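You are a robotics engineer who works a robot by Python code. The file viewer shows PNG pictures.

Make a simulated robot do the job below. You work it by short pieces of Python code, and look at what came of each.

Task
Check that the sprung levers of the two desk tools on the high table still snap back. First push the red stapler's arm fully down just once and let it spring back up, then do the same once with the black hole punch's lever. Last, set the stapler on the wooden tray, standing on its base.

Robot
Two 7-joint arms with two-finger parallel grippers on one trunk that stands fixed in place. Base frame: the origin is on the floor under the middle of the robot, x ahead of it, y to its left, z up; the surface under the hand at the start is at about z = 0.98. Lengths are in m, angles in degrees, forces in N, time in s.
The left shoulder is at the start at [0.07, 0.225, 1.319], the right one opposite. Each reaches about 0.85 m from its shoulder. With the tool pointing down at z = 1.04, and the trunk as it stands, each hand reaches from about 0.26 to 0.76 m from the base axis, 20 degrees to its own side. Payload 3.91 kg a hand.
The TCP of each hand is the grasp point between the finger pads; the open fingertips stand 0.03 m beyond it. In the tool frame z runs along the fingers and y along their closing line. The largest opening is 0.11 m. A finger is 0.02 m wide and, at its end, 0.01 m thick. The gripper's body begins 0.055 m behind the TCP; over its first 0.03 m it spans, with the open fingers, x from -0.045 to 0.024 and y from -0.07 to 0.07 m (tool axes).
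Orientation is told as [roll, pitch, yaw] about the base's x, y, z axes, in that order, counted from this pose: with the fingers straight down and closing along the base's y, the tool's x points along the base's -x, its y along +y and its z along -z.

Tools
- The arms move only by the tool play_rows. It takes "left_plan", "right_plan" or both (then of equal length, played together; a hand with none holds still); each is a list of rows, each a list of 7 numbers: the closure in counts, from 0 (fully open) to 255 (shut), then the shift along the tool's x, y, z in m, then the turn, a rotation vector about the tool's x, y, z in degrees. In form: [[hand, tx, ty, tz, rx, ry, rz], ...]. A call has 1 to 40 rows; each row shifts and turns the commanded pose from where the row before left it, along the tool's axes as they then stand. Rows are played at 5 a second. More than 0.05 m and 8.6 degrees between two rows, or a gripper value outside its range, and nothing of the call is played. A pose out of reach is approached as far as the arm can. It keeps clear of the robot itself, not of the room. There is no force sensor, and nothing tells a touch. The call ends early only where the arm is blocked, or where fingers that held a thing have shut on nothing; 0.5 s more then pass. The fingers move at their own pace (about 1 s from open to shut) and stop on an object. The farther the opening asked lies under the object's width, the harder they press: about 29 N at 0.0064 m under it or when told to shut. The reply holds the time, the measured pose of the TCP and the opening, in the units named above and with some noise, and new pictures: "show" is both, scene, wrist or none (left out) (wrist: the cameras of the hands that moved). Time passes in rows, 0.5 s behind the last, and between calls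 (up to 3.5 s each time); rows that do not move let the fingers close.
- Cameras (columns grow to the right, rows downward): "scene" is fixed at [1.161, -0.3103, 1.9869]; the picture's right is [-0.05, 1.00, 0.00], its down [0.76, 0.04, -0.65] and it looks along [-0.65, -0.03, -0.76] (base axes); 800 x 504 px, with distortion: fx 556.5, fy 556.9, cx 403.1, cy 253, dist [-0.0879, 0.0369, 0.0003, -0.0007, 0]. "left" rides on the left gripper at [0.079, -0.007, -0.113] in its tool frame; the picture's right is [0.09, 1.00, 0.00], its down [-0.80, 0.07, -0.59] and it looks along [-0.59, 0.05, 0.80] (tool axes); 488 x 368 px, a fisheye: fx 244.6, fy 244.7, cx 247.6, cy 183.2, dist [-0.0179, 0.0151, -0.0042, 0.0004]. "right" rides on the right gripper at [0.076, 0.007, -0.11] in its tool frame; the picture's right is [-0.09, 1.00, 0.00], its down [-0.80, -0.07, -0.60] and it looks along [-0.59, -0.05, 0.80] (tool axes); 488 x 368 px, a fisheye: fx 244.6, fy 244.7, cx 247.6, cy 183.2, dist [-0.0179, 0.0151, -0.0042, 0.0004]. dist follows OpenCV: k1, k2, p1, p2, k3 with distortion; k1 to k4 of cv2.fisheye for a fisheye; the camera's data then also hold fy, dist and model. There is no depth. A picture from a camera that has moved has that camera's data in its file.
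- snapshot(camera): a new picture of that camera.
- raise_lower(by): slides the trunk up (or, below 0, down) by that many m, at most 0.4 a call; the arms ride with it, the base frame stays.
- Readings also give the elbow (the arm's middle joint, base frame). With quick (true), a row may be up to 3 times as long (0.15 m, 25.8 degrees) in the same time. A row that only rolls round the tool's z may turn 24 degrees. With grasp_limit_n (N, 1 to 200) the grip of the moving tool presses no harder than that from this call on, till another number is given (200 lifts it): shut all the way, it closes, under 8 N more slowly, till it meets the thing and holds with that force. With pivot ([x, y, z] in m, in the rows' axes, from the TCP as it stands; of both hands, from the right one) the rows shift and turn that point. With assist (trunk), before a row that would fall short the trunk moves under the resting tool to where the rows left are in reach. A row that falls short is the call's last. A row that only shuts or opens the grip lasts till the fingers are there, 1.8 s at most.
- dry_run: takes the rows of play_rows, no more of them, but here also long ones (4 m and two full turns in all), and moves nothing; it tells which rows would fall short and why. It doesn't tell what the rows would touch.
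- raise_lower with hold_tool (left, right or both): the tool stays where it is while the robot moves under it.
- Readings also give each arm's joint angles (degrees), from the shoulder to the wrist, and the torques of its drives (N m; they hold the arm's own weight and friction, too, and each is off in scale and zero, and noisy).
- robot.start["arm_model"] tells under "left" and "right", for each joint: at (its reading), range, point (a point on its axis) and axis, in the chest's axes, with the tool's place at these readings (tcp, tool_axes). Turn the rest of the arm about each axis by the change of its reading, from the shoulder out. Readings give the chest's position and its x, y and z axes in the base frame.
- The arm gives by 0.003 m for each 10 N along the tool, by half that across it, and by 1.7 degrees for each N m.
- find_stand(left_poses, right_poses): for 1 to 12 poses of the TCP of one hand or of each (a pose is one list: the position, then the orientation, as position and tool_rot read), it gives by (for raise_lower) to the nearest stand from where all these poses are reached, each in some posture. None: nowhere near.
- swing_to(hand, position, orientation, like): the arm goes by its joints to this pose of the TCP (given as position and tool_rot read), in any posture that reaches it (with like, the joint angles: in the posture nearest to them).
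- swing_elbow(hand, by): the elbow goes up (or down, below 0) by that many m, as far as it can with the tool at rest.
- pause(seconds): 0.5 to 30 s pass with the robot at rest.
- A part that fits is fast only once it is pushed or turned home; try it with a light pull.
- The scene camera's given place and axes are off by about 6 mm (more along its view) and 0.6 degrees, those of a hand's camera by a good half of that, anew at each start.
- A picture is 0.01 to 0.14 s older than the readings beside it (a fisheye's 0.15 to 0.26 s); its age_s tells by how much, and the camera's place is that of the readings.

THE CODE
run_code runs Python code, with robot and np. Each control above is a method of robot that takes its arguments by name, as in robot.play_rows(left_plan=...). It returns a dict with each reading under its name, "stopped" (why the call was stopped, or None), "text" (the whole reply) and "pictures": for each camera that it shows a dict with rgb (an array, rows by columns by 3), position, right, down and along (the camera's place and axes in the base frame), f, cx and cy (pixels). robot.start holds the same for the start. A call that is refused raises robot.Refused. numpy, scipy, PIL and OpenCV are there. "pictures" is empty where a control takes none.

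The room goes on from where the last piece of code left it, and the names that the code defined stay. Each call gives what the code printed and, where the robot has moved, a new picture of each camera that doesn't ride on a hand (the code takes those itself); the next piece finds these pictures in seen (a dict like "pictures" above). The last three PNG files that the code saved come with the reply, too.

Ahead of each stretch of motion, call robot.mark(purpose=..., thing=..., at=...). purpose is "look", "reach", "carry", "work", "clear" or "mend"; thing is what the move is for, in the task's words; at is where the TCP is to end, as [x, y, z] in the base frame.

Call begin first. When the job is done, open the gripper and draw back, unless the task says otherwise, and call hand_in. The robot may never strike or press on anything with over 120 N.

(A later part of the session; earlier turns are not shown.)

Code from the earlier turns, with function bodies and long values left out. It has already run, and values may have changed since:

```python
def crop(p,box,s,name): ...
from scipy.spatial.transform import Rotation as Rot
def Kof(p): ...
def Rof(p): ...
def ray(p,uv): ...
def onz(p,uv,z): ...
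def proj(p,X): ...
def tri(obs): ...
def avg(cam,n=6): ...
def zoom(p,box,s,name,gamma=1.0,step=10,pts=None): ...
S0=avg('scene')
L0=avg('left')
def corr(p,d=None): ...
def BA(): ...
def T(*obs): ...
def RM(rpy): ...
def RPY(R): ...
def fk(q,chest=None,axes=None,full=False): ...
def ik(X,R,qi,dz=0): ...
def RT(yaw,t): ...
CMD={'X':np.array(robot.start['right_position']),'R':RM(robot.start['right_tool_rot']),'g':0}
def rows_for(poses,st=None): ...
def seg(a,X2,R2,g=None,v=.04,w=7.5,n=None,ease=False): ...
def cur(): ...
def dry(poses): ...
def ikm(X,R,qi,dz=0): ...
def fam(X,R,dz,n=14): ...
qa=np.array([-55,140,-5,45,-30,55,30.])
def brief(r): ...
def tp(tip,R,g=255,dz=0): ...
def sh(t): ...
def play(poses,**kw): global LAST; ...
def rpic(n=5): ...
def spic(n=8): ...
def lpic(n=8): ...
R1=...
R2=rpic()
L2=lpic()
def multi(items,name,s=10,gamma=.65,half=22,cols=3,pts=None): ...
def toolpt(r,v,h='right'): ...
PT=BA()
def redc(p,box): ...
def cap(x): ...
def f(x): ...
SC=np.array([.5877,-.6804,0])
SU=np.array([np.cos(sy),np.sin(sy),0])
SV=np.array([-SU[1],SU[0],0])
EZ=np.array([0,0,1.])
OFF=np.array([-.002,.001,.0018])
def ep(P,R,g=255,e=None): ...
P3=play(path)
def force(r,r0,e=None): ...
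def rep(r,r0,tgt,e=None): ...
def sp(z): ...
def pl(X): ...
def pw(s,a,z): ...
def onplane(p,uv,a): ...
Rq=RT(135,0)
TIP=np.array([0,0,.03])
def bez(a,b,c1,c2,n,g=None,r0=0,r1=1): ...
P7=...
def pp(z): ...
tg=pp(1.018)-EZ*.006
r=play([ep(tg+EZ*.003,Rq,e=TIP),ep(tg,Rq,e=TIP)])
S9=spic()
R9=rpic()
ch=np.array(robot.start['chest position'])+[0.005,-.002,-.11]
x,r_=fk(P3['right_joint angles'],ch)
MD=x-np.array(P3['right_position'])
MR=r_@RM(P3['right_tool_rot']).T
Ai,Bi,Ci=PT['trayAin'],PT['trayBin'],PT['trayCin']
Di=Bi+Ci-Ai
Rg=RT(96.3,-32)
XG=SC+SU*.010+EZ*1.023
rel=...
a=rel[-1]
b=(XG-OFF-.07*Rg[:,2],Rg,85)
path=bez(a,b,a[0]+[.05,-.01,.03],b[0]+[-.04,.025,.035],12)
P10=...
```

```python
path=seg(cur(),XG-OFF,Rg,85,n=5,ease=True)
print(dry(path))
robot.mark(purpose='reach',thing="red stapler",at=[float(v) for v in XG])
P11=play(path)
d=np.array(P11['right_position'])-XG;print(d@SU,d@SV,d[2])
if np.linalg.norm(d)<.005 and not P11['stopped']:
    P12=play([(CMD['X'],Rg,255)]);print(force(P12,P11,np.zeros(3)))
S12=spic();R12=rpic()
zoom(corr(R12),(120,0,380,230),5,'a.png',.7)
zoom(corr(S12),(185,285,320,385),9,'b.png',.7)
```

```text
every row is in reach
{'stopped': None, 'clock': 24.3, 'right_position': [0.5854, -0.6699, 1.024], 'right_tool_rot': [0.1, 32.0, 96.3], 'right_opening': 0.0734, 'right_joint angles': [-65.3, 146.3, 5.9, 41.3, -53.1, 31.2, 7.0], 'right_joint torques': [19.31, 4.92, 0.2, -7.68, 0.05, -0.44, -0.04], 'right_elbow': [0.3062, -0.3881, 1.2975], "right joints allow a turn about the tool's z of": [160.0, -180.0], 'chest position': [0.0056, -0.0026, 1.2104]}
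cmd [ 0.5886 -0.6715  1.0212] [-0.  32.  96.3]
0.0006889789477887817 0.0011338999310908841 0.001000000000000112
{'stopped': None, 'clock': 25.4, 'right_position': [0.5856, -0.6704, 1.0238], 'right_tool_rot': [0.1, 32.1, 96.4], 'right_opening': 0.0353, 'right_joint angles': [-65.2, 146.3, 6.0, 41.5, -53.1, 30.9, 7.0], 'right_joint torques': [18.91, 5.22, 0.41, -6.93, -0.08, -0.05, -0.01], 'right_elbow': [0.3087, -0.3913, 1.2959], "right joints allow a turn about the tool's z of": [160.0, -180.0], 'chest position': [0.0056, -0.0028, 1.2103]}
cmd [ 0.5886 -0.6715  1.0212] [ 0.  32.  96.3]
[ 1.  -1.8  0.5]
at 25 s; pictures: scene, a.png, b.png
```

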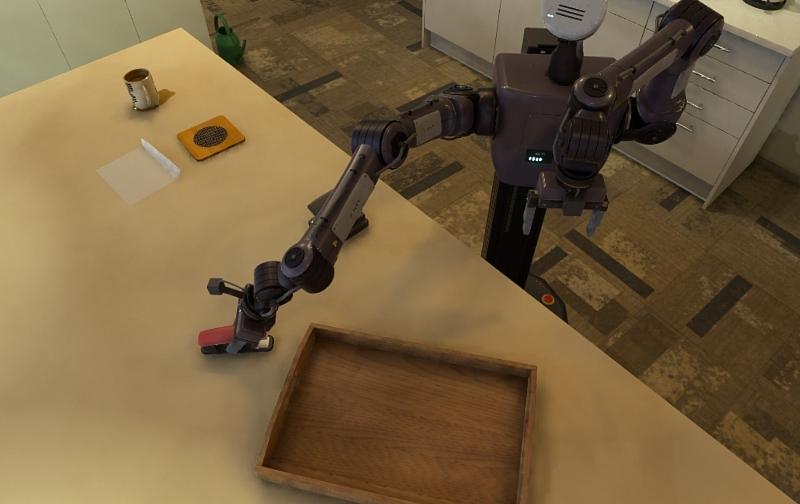

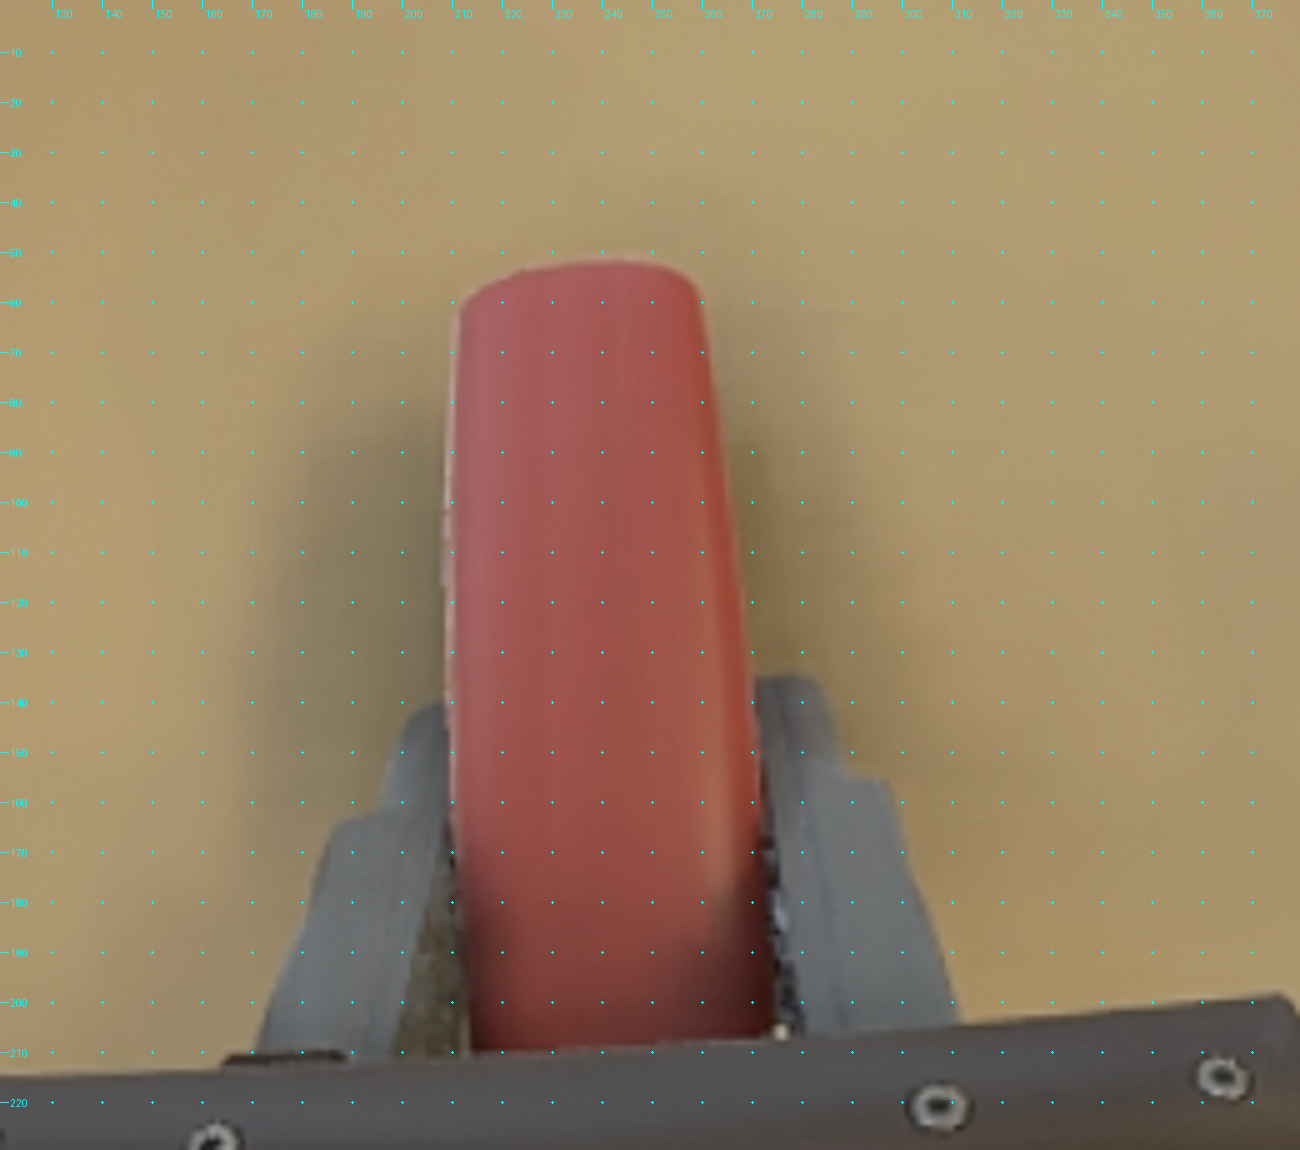

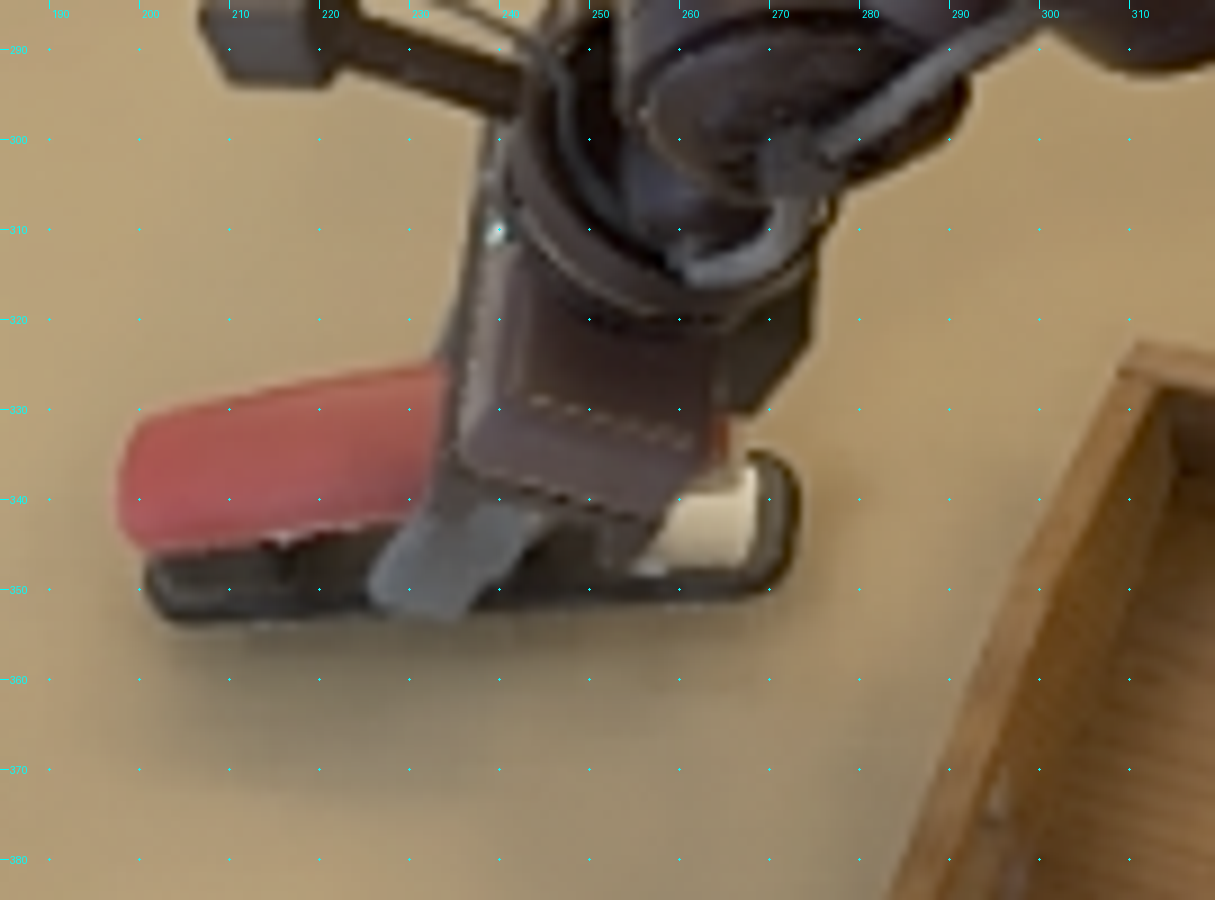

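```python
Rl=RT(170.3,-32);XP=np.array([.715,-.39,1.0238+.008])
X0=CMD['X'].copy()
lift=[(X0+np.array(d),RT(y,-32),255) for d,y in(([0,.001,.008],96.3),([-.001,.004,.026],96.3),([-.002,.010,.050],97),([-.002,.018,.074],99),([0,.028,.092],103))]
a=lift[-1];b=(XP-OFF+EZ*.015,Rl,255)
carry=bez(a,b,a[0]+[.03,.10,.015],b[0]+[-.005,-.015,.125],16,r1=.85)
print(dry(lift+carry+[(XP-OFF,Rl,255)]))
for X,R,_ in lift+carry:
    q,e,_=ikm(X+OFF+MD,MR@R,qa,-.11);h=R[:,0].copy();h[2]=0;h/=np.linalg.norm(h)
    print(X+OFF,RPY(R)[2].round(),'rear',(X+OFF+h*.082-EZ*.047),round(e,1))
if 'every row' in dry(lift+carry):
    robot.mark(purpose='carry',thing="red stapler",at=[float(v) for v in XP])
    P13=play(lift);print(force(P13,P10,np.zeros(3)))
    S13=spic();R13=rpic()
    zoom(corr(R13),(120,0,380,230),5,'a.png',.7)
    zoom(corr(S13),(175,265,320,385),8,'b.png',.7)
```

```text
every row is in reach
[ 0.5866 -0.6695  1.031 ] 96.0 rear [ 0.5956 -0.751   0.984 ] 0.0
[ 0.5856 -0.6665  1.049 ] 96.0 rear [ 0.5946 -0.748   1.002 ] 0.0
[ 0.5846 -0.6605  1.073 ] 97.0 rear [ 0.5946 -0.7418  1.026 ] 0.0
[ 0.5846 -0.6525  1.097 ] 99.0 rear [ 0.5974 -0.7335  1.05  ] 0.0
[ 0.5866 -0.6425  1.115 ] 103.0 rear [ 0.605  -0.7224  1.068 ] 0.0
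[ 0.5903 -0.631   1.1168] 106.0 rear [ 0.6127 -0.7099  1.0698] 0.0
[ 0.5954 -0.6165  1.1192] 110.0 rear [ 0.623  -0.6938  1.0722] 0.0
[ 0.6021 -0.5996  1.1222] 114.0 rear [ 0.6356 -0.6745  1.0752] 0.0
[ 0.6103 -0.5807  1.1254] 119.0 rear [ 0.6502 -0.6524  1.0784] 0.0
[ 0.6199 -0.5602  1.1286] 125.0 rear [ 0.6664 -0.6278  1.0816] 0.0
[ 0.6307 -0.5387  1.1315] 130.0 rear [ 0.6838 -0.6012  1.0845] 0.0
[ 0.6424 -0.5164  1.1334] 136.0 rear [ 0.7018 -0.573   1.0864] 0.0
[ 0.6548 -0.4939  1.1338] 143.0 rear [ 0.7199 -0.5438  1.0868] 0.0
[ 0.6675 -0.4717  1.1321] 149.0 rear [ 0.7376 -0.5142  1.0851] 0.0
[ 0.68   -0.4503  1.1273] 155.0 rear [ 0.7542 -0.4852  1.0803] 0.0
[ 0.6915 -0.4309  1.1187] 161.0 rear [ 0.7689 -0.4581  1.0717] 0.0
[ 0.7012 -0.4148  1.1059] 166.0 rear [ 0.7808 -0.4345  1.0589] 0.0
[ 0.7081 -0.4031  1.0901] 170.0 rear [ 0.7889 -0.4169  1.0431] 0.0
[ 0.7122 -0.3959  1.0737] 170.0 rear [ 0.793  -0.4097  1.0267] 0.0
[ 0.7142 -0.3919  1.0588] 170.0 rear [ 0.795  -0.4057  1.0118] 0.0
[ 0.715  -0.39    1.0468] 170.0 rear [ 0.7958 -0.4038  0.9998] 0.0
{'stopped': None, 'clock': 26.9, 'right_position': [0.5871, -0.6421, 1.1161], 'right_tool_rot': [0.0, 31.8, 103.0], 'right_opening': 0.0353, 'right_joint angles': [-51.7, 146.3, 9.9, 46.9, -63.0, 28.1, -6.8], 'right_joint torques': [19.79, 8.3, 1.41, -7.83, 0.2, -0.75, 0.04], 'right_elbow': [0.2799, -0.3869, 1.3483], "right joints allow a turn about the tool's z of": [200.0, -160.0], 'chest position': [0.0044, -0.0032, 1.2091]}
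cmd [ 0.5886 -0.6435  1.1132] [  0.  32. 103.]
[-0.6 -0.1 -2.5]
at 27 s; pictures: scene, a.png, b.png
```

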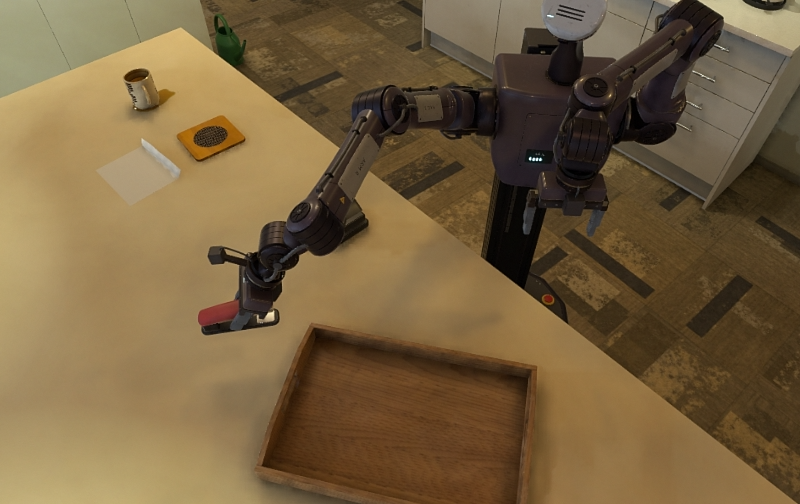

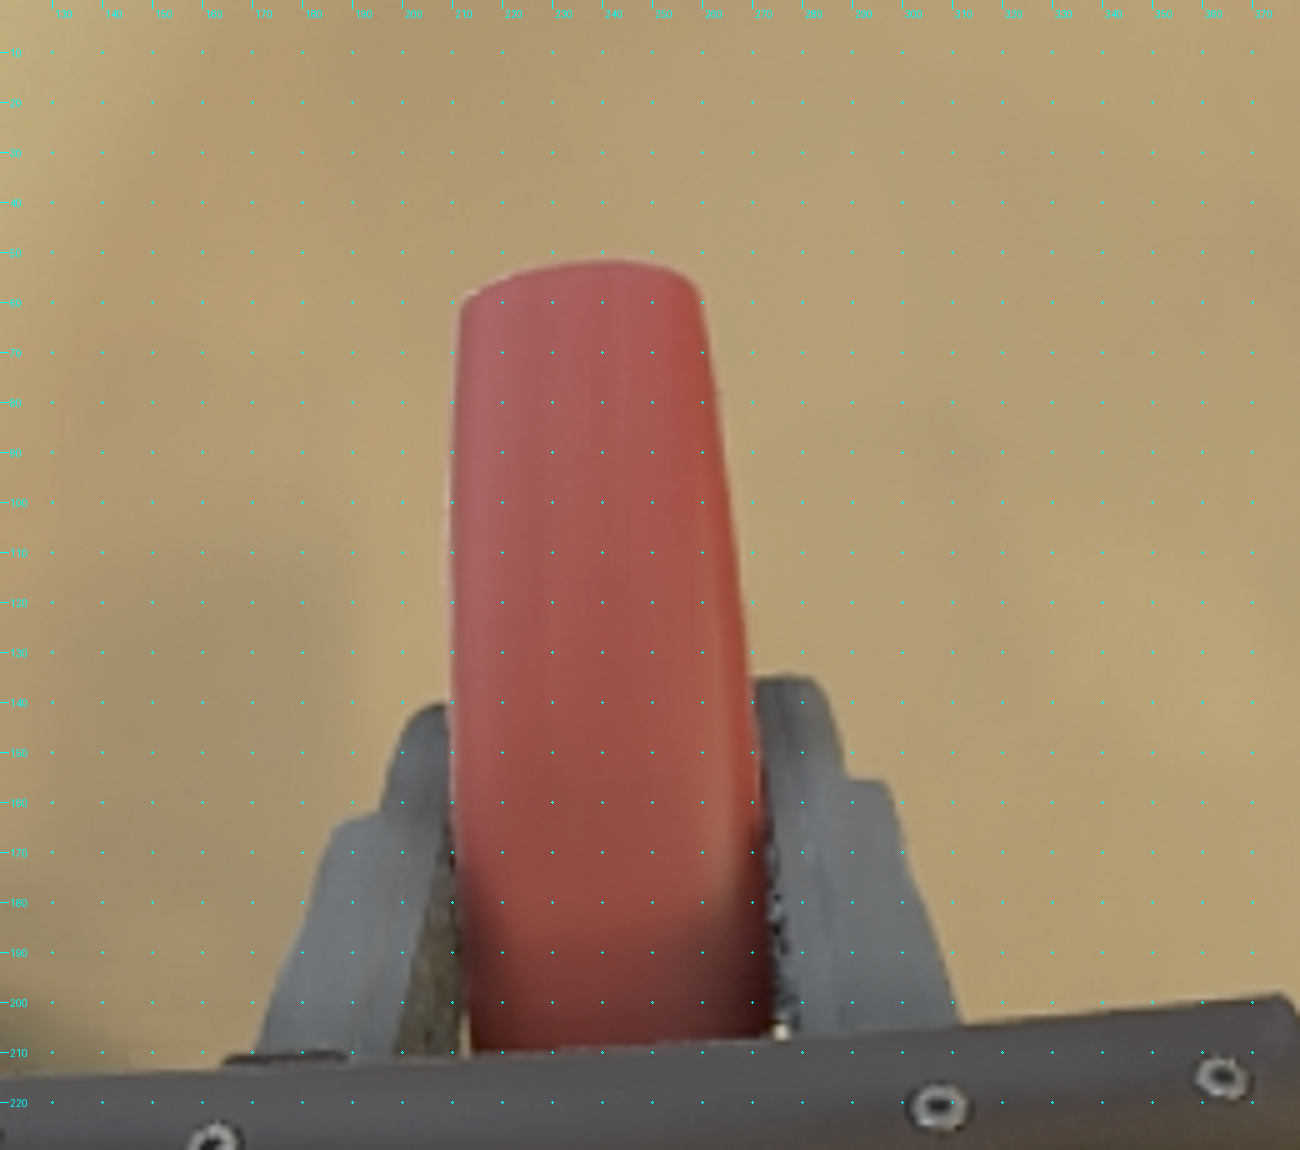

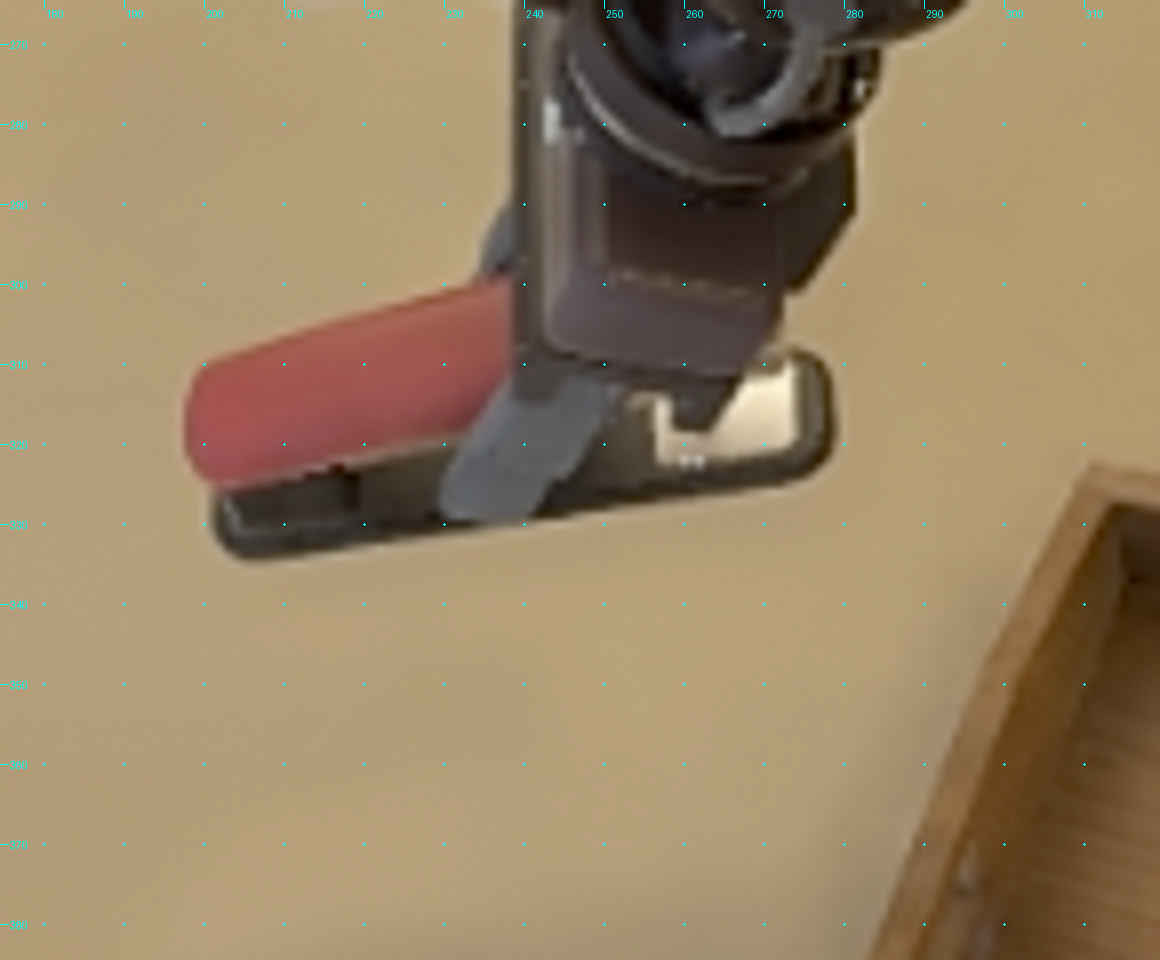

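```python
P14=play(carry)
S14=spic();R14=rpic();L14=lpic()
zoom(corr(R14),(0,0,488,368),2,'a.png',.7,step=40)
zoom(corr(S14),(300,350,440,480),8,'b.png',.7)
zoom(corr(L14),(10,130,170,260),7,'c.png',.7)
```

```text
{'stopped': None, 'clock': 31.1, 'right_position': [0.7151, -0.3907, 1.0475], 'right_tool_rot': [0.0, 31.9, 170.2], 'right_opening': 0.0353, 'right_joint angles': [-56.0, 144.8, 33.8, 66.9, -41.3, 16.5, -42.1], 'right_joint torques': [21.85, 4.72, 5.65, -6.28, 0.92, -0.57, -0.03], 'right_elbow': [0.2906, -0.3894, 1.338], "right joints allow a turn about the tool's z of": [220.0, -130.0], 'chest position': [0.006, -0.0017, 1.2077]}
cmd [ 0.717 -0.391  1.045] [  0.   32.  170.3]
at 31 s; pictures: scene, a.png, b.png, c.png
```

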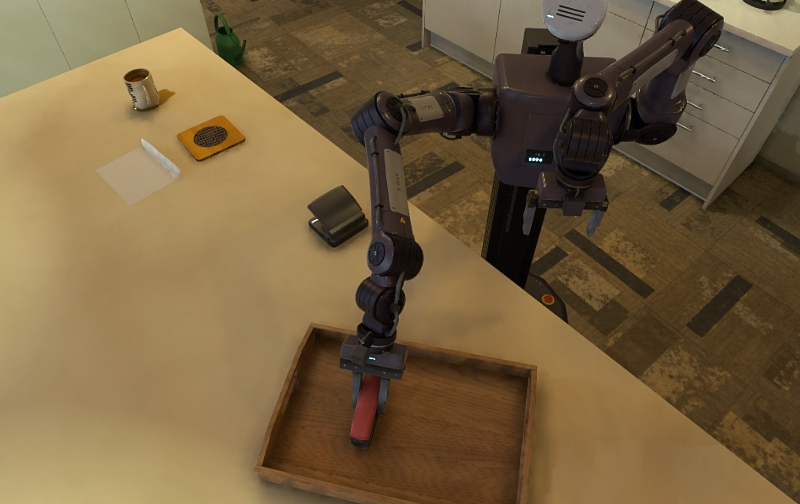

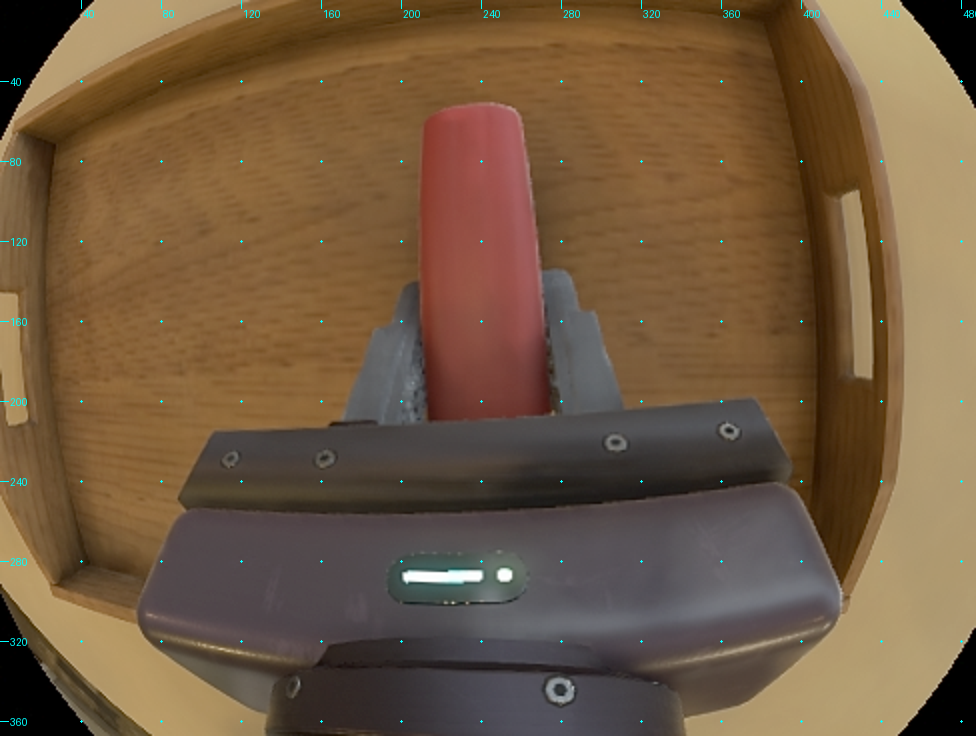

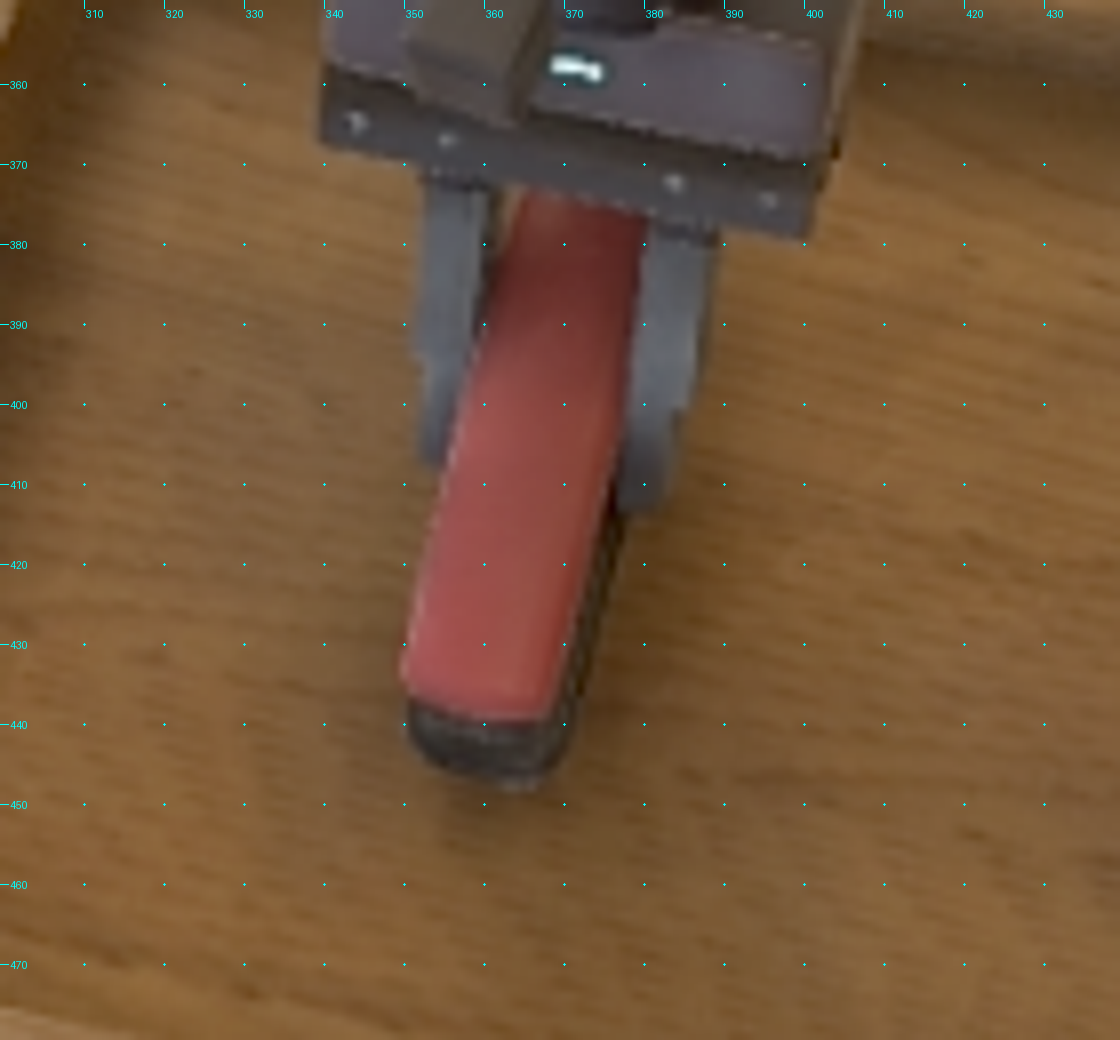

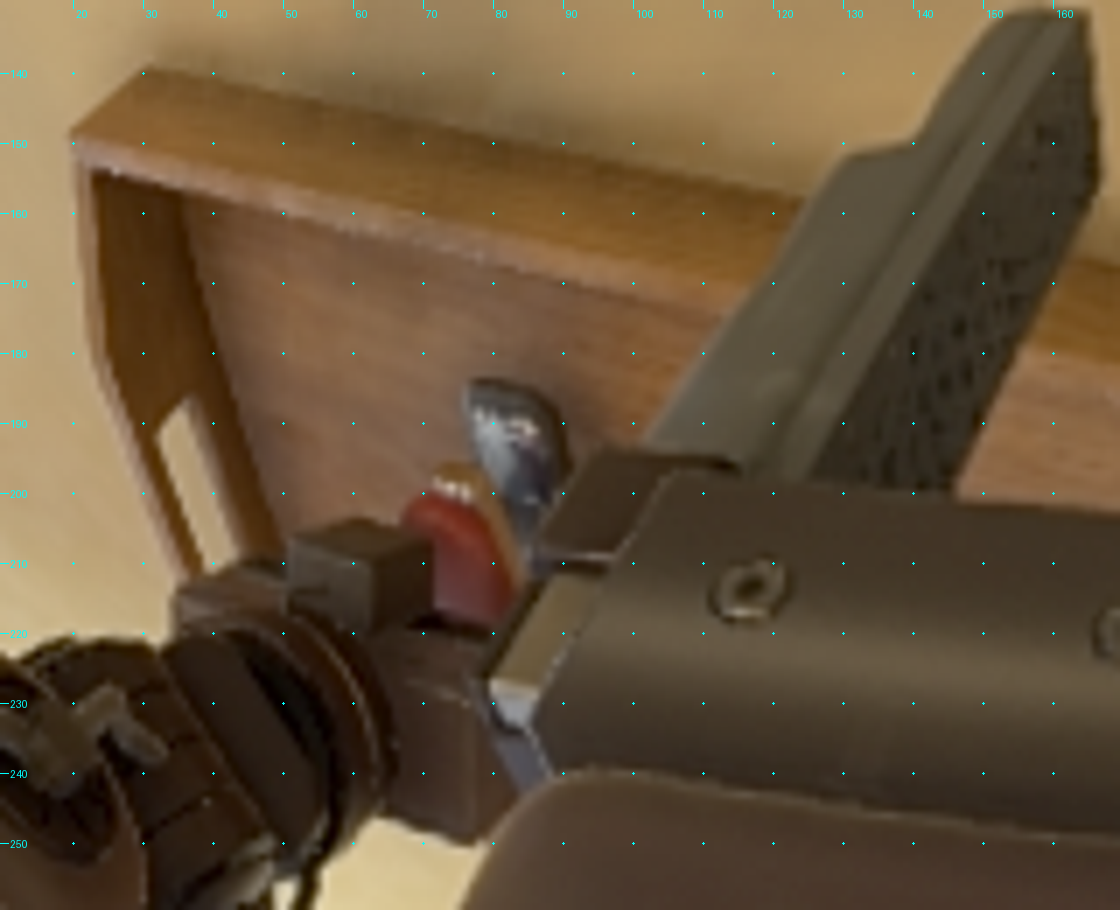

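```python
X0=CMD['X'].copy();z0=P14['right_position'][2]
P15=play([(X0-EZ*d,Rl,255) for d in(.007,.012,.015,.0175)])
print('expected',z0-.0175,'got',P15['right_position'][2],force(P15,P14,np.zeros(3)))
S15=spic();R15=rpic();L15=lpic()
zoom(corr(R15),(120,0,380,230),5,'a.png',.7)
zoom(corr(S15),(300,350,440,480),8,'b.png',.7)
zoom(corr(L15),(10,130,170,260),7,'c.png',.7)
```

```text
{'stopped': None, 'clock': 32.3, 'right_position': [0.7125, -0.3892, 1.0323], 'right_tool_rot': [0.0, 32.4, 170.4], 'right_opening': 0.0353, 'right_joint angles': [-58.2, 143.7, 35.3, 67.4, -40.6, 14.0, -42.6], 'right_joint torques': [17.77, 3.86, 4.14, -5.24, 0.53, -0.24, -0.06], 'right_elbow': [0.29, -0.3908, 1.3254], "right joints allow a turn about the tool's z of": [220.0, -130.0], 'chest position': [0.005, -0.0003, 1.2089]}
cmd [ 0.717  -0.391   1.0275] [  0.   32.  170.3]
expected 1.03 got 1.0323 [-1.6  0.5  6.4]
at 32 s; pictures: scene, a.png, b.png, c.png
```

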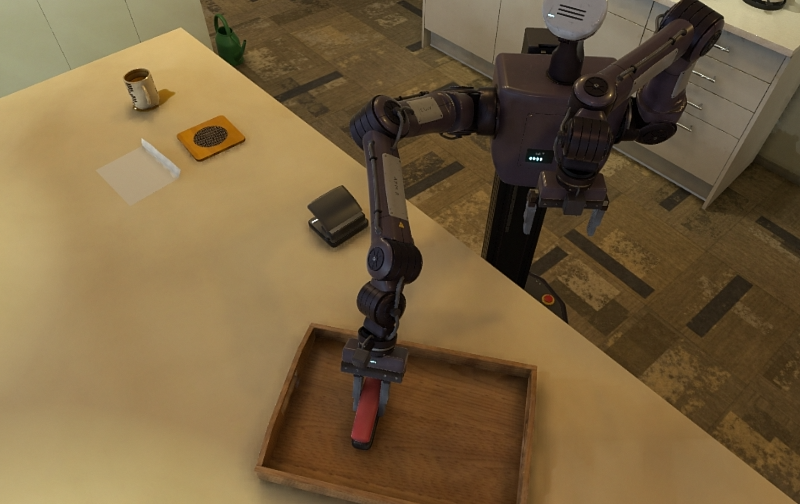

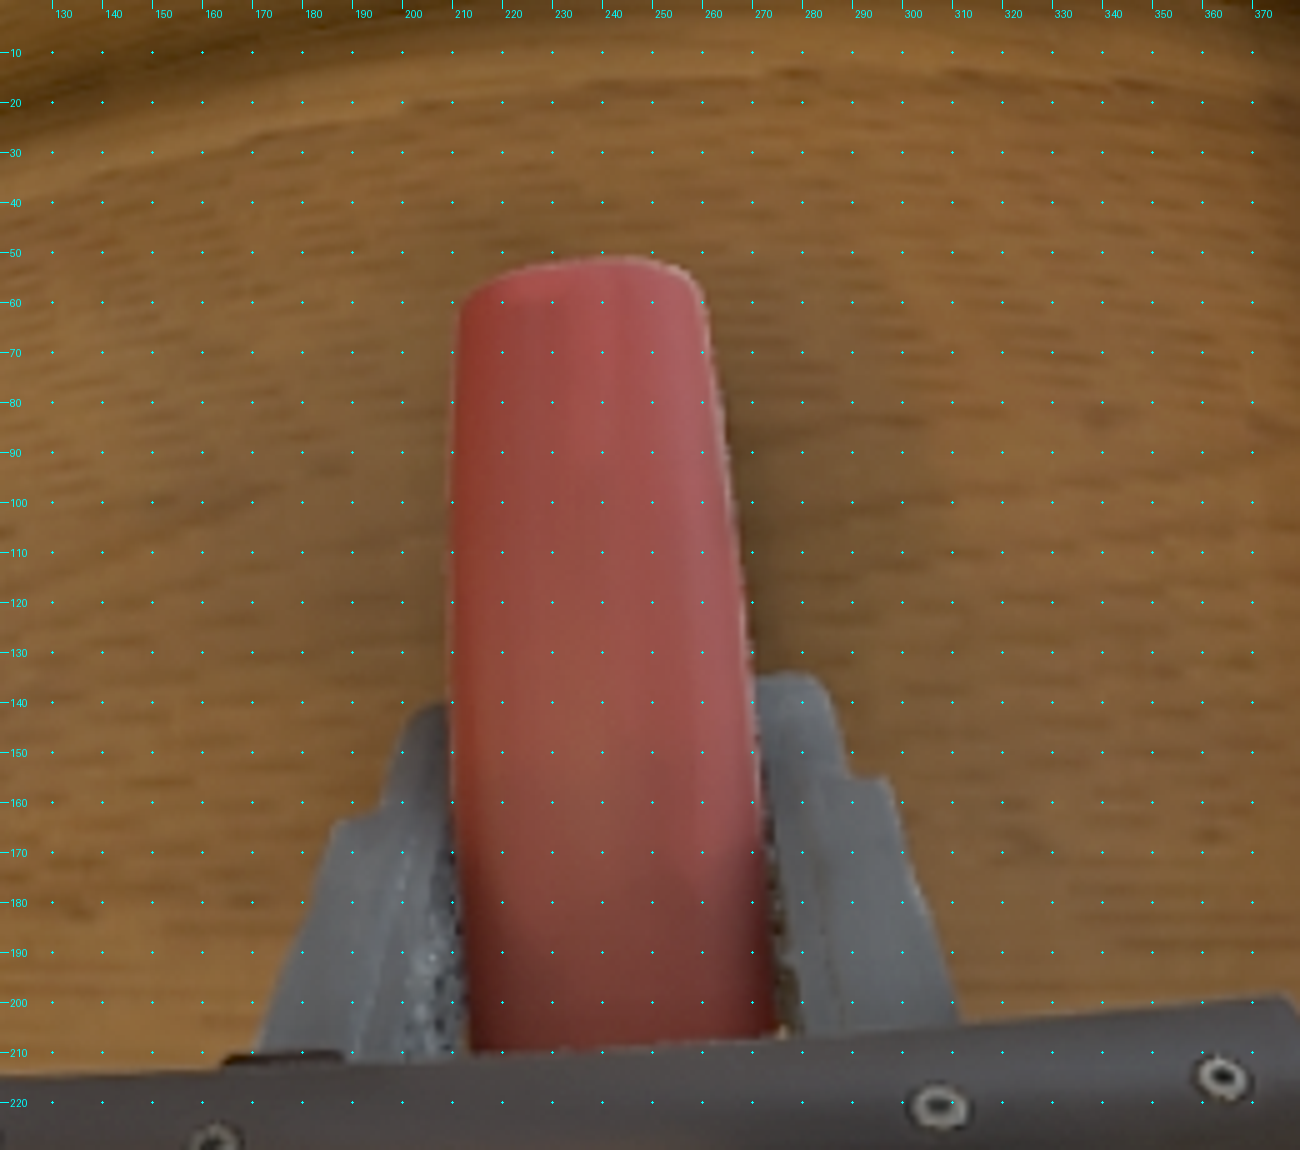

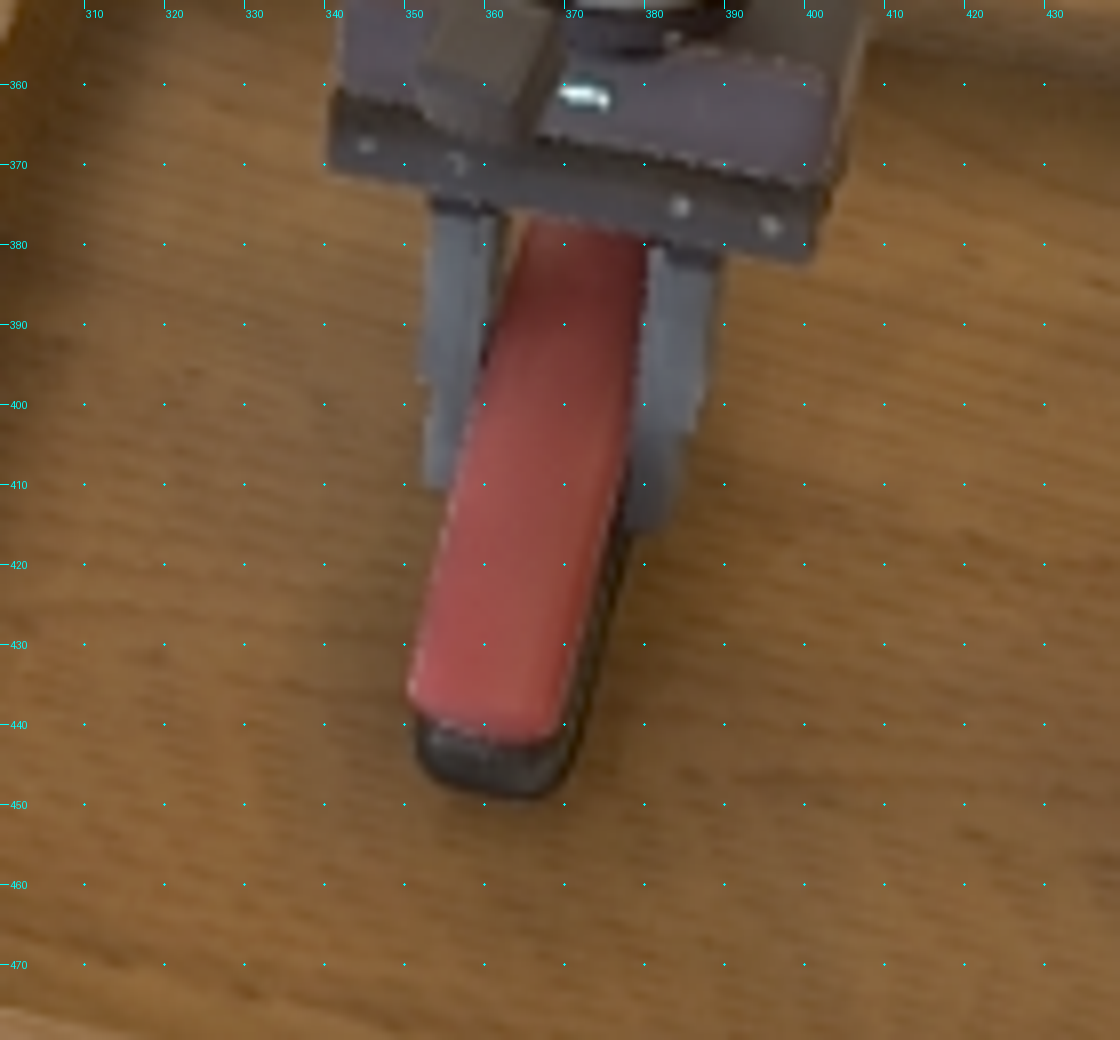

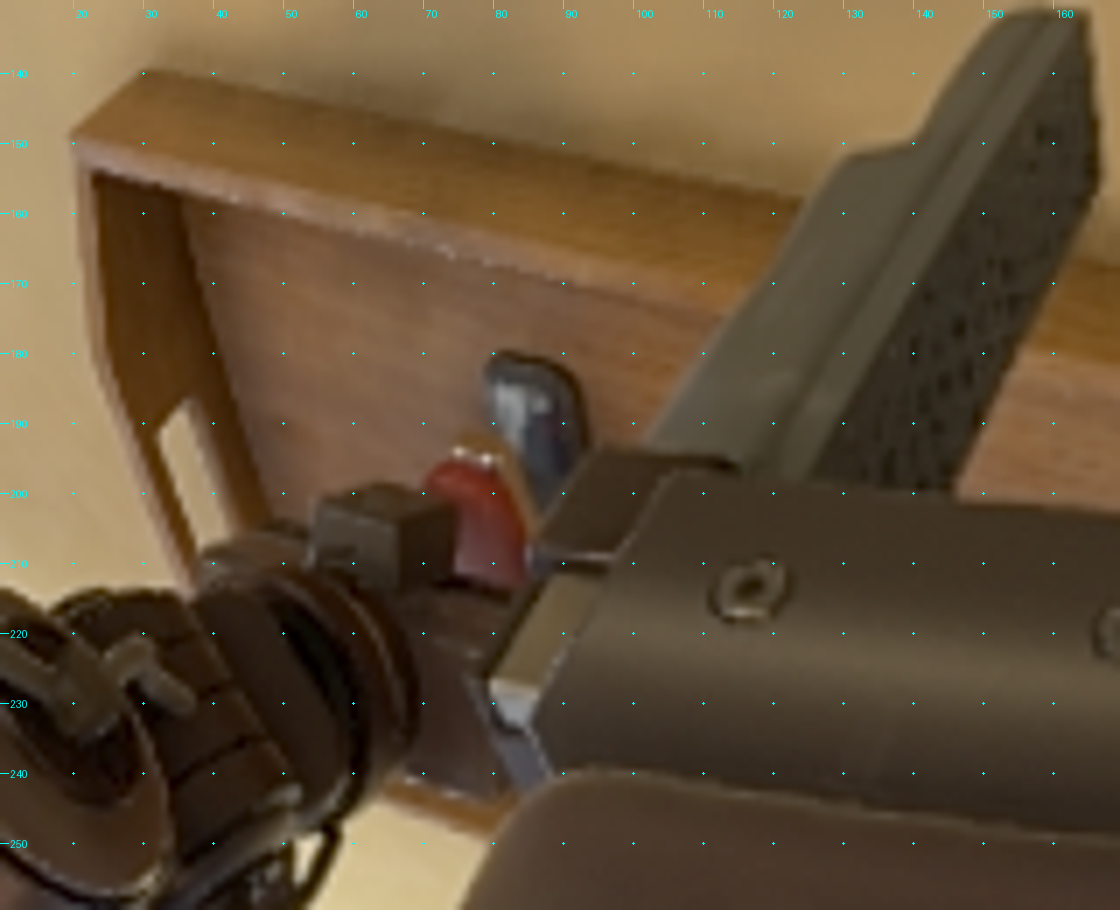

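```python
X0=CMD['X'].copy();XE=X0-.17*Rl[:,2]
path=[(X0,Rl,40)]+seg((X0,Rl,0),XE,Rl,0,n=7,ease=True)
print(dry(path))
if 'every row' in dry(path):
    robot.mark(purpose='clear',thing="red stapler",at=[float(v) for v in XE])
    play(path)
    S16=spic();R16=rpic();L16=lpic()
    zoom(corr(R16),(0,0,488,368),2,'a.png',.7,step=40)
    multi([(S0,(338,215)),(S16,(338,215)),(S16,(368,410)),(L16,(85,205))],'b.png',s=6,half=48,cols=2)
```

```text
every row is in reach
{'stopped': None, 'clock': 35.2, 'right_position': [0.6235, -0.3754, 1.1749], 'right_tool_rot': [-0.1, 31.9, 170.2], 'right_opening': 0.11, 'right_joint angles': [-31.4, 136.2, 35.1, 86.7, -58.9, 16.9, -42.8], 'right_joint torques': [15.31, 7.17, 6.4, -5.48, 0.73, -0.28, -0.05], 'right_elbow': [0.2013, -0.4239, 1.3947], "right joints allow a turn about the tool's z of": [220.0, -140.0], 'chest position': [0.0043, -0.0021, 1.2094]}
cmd [ 0.6282 -0.3758  1.1717] [  0.   32.  170.3]
at 35 s; pictures: scene, a.png, b.png
```

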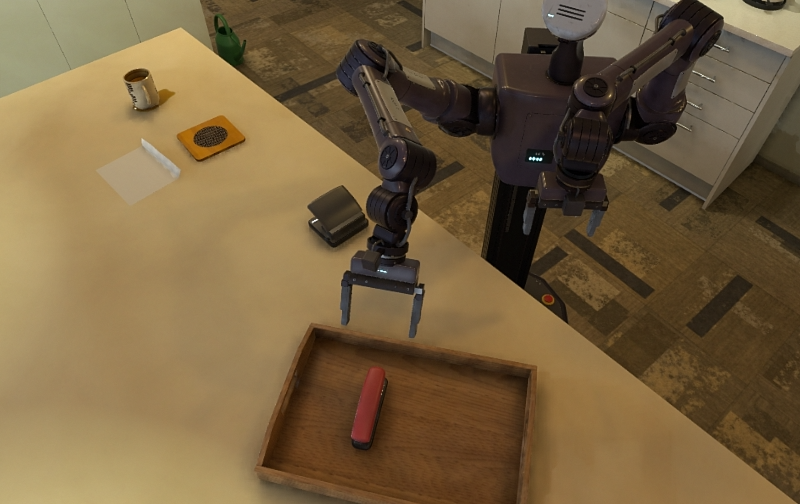

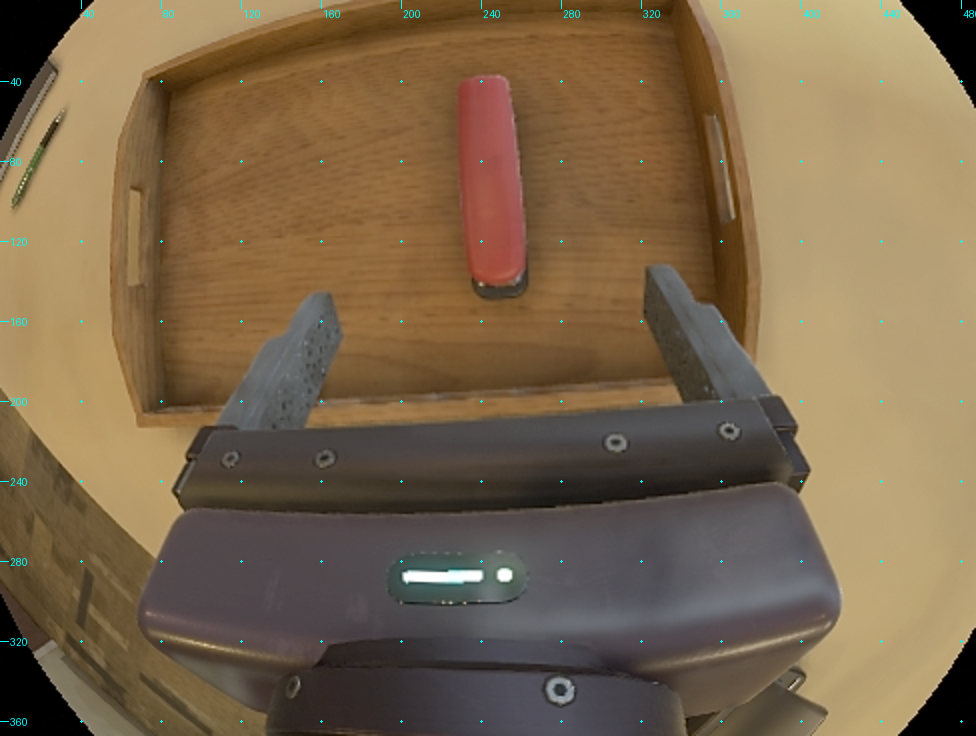

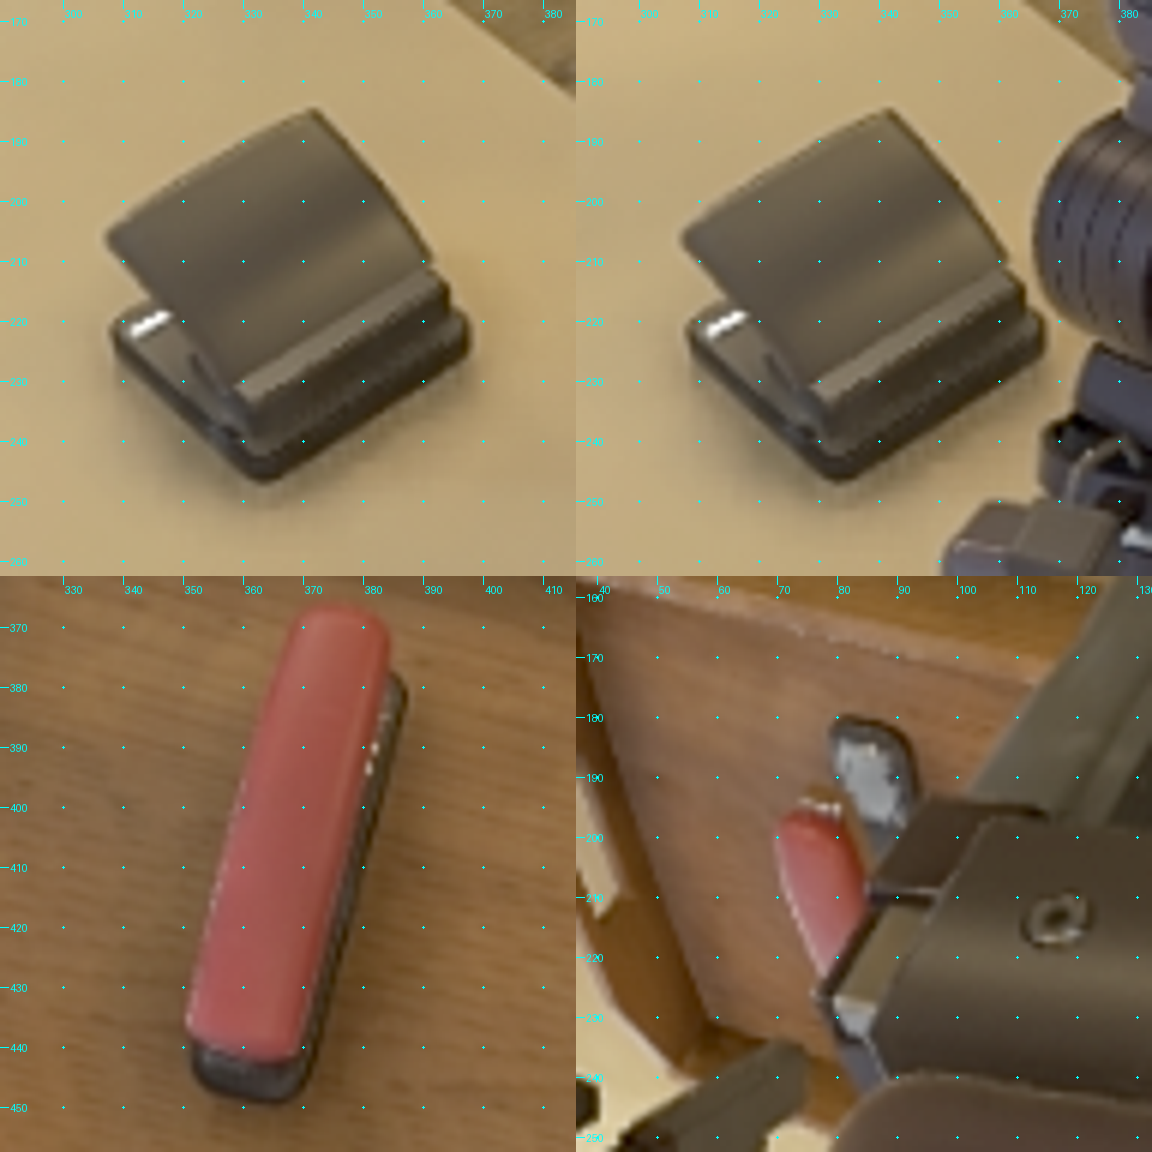

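Request:
hand_in()

```text
Handed in.
```

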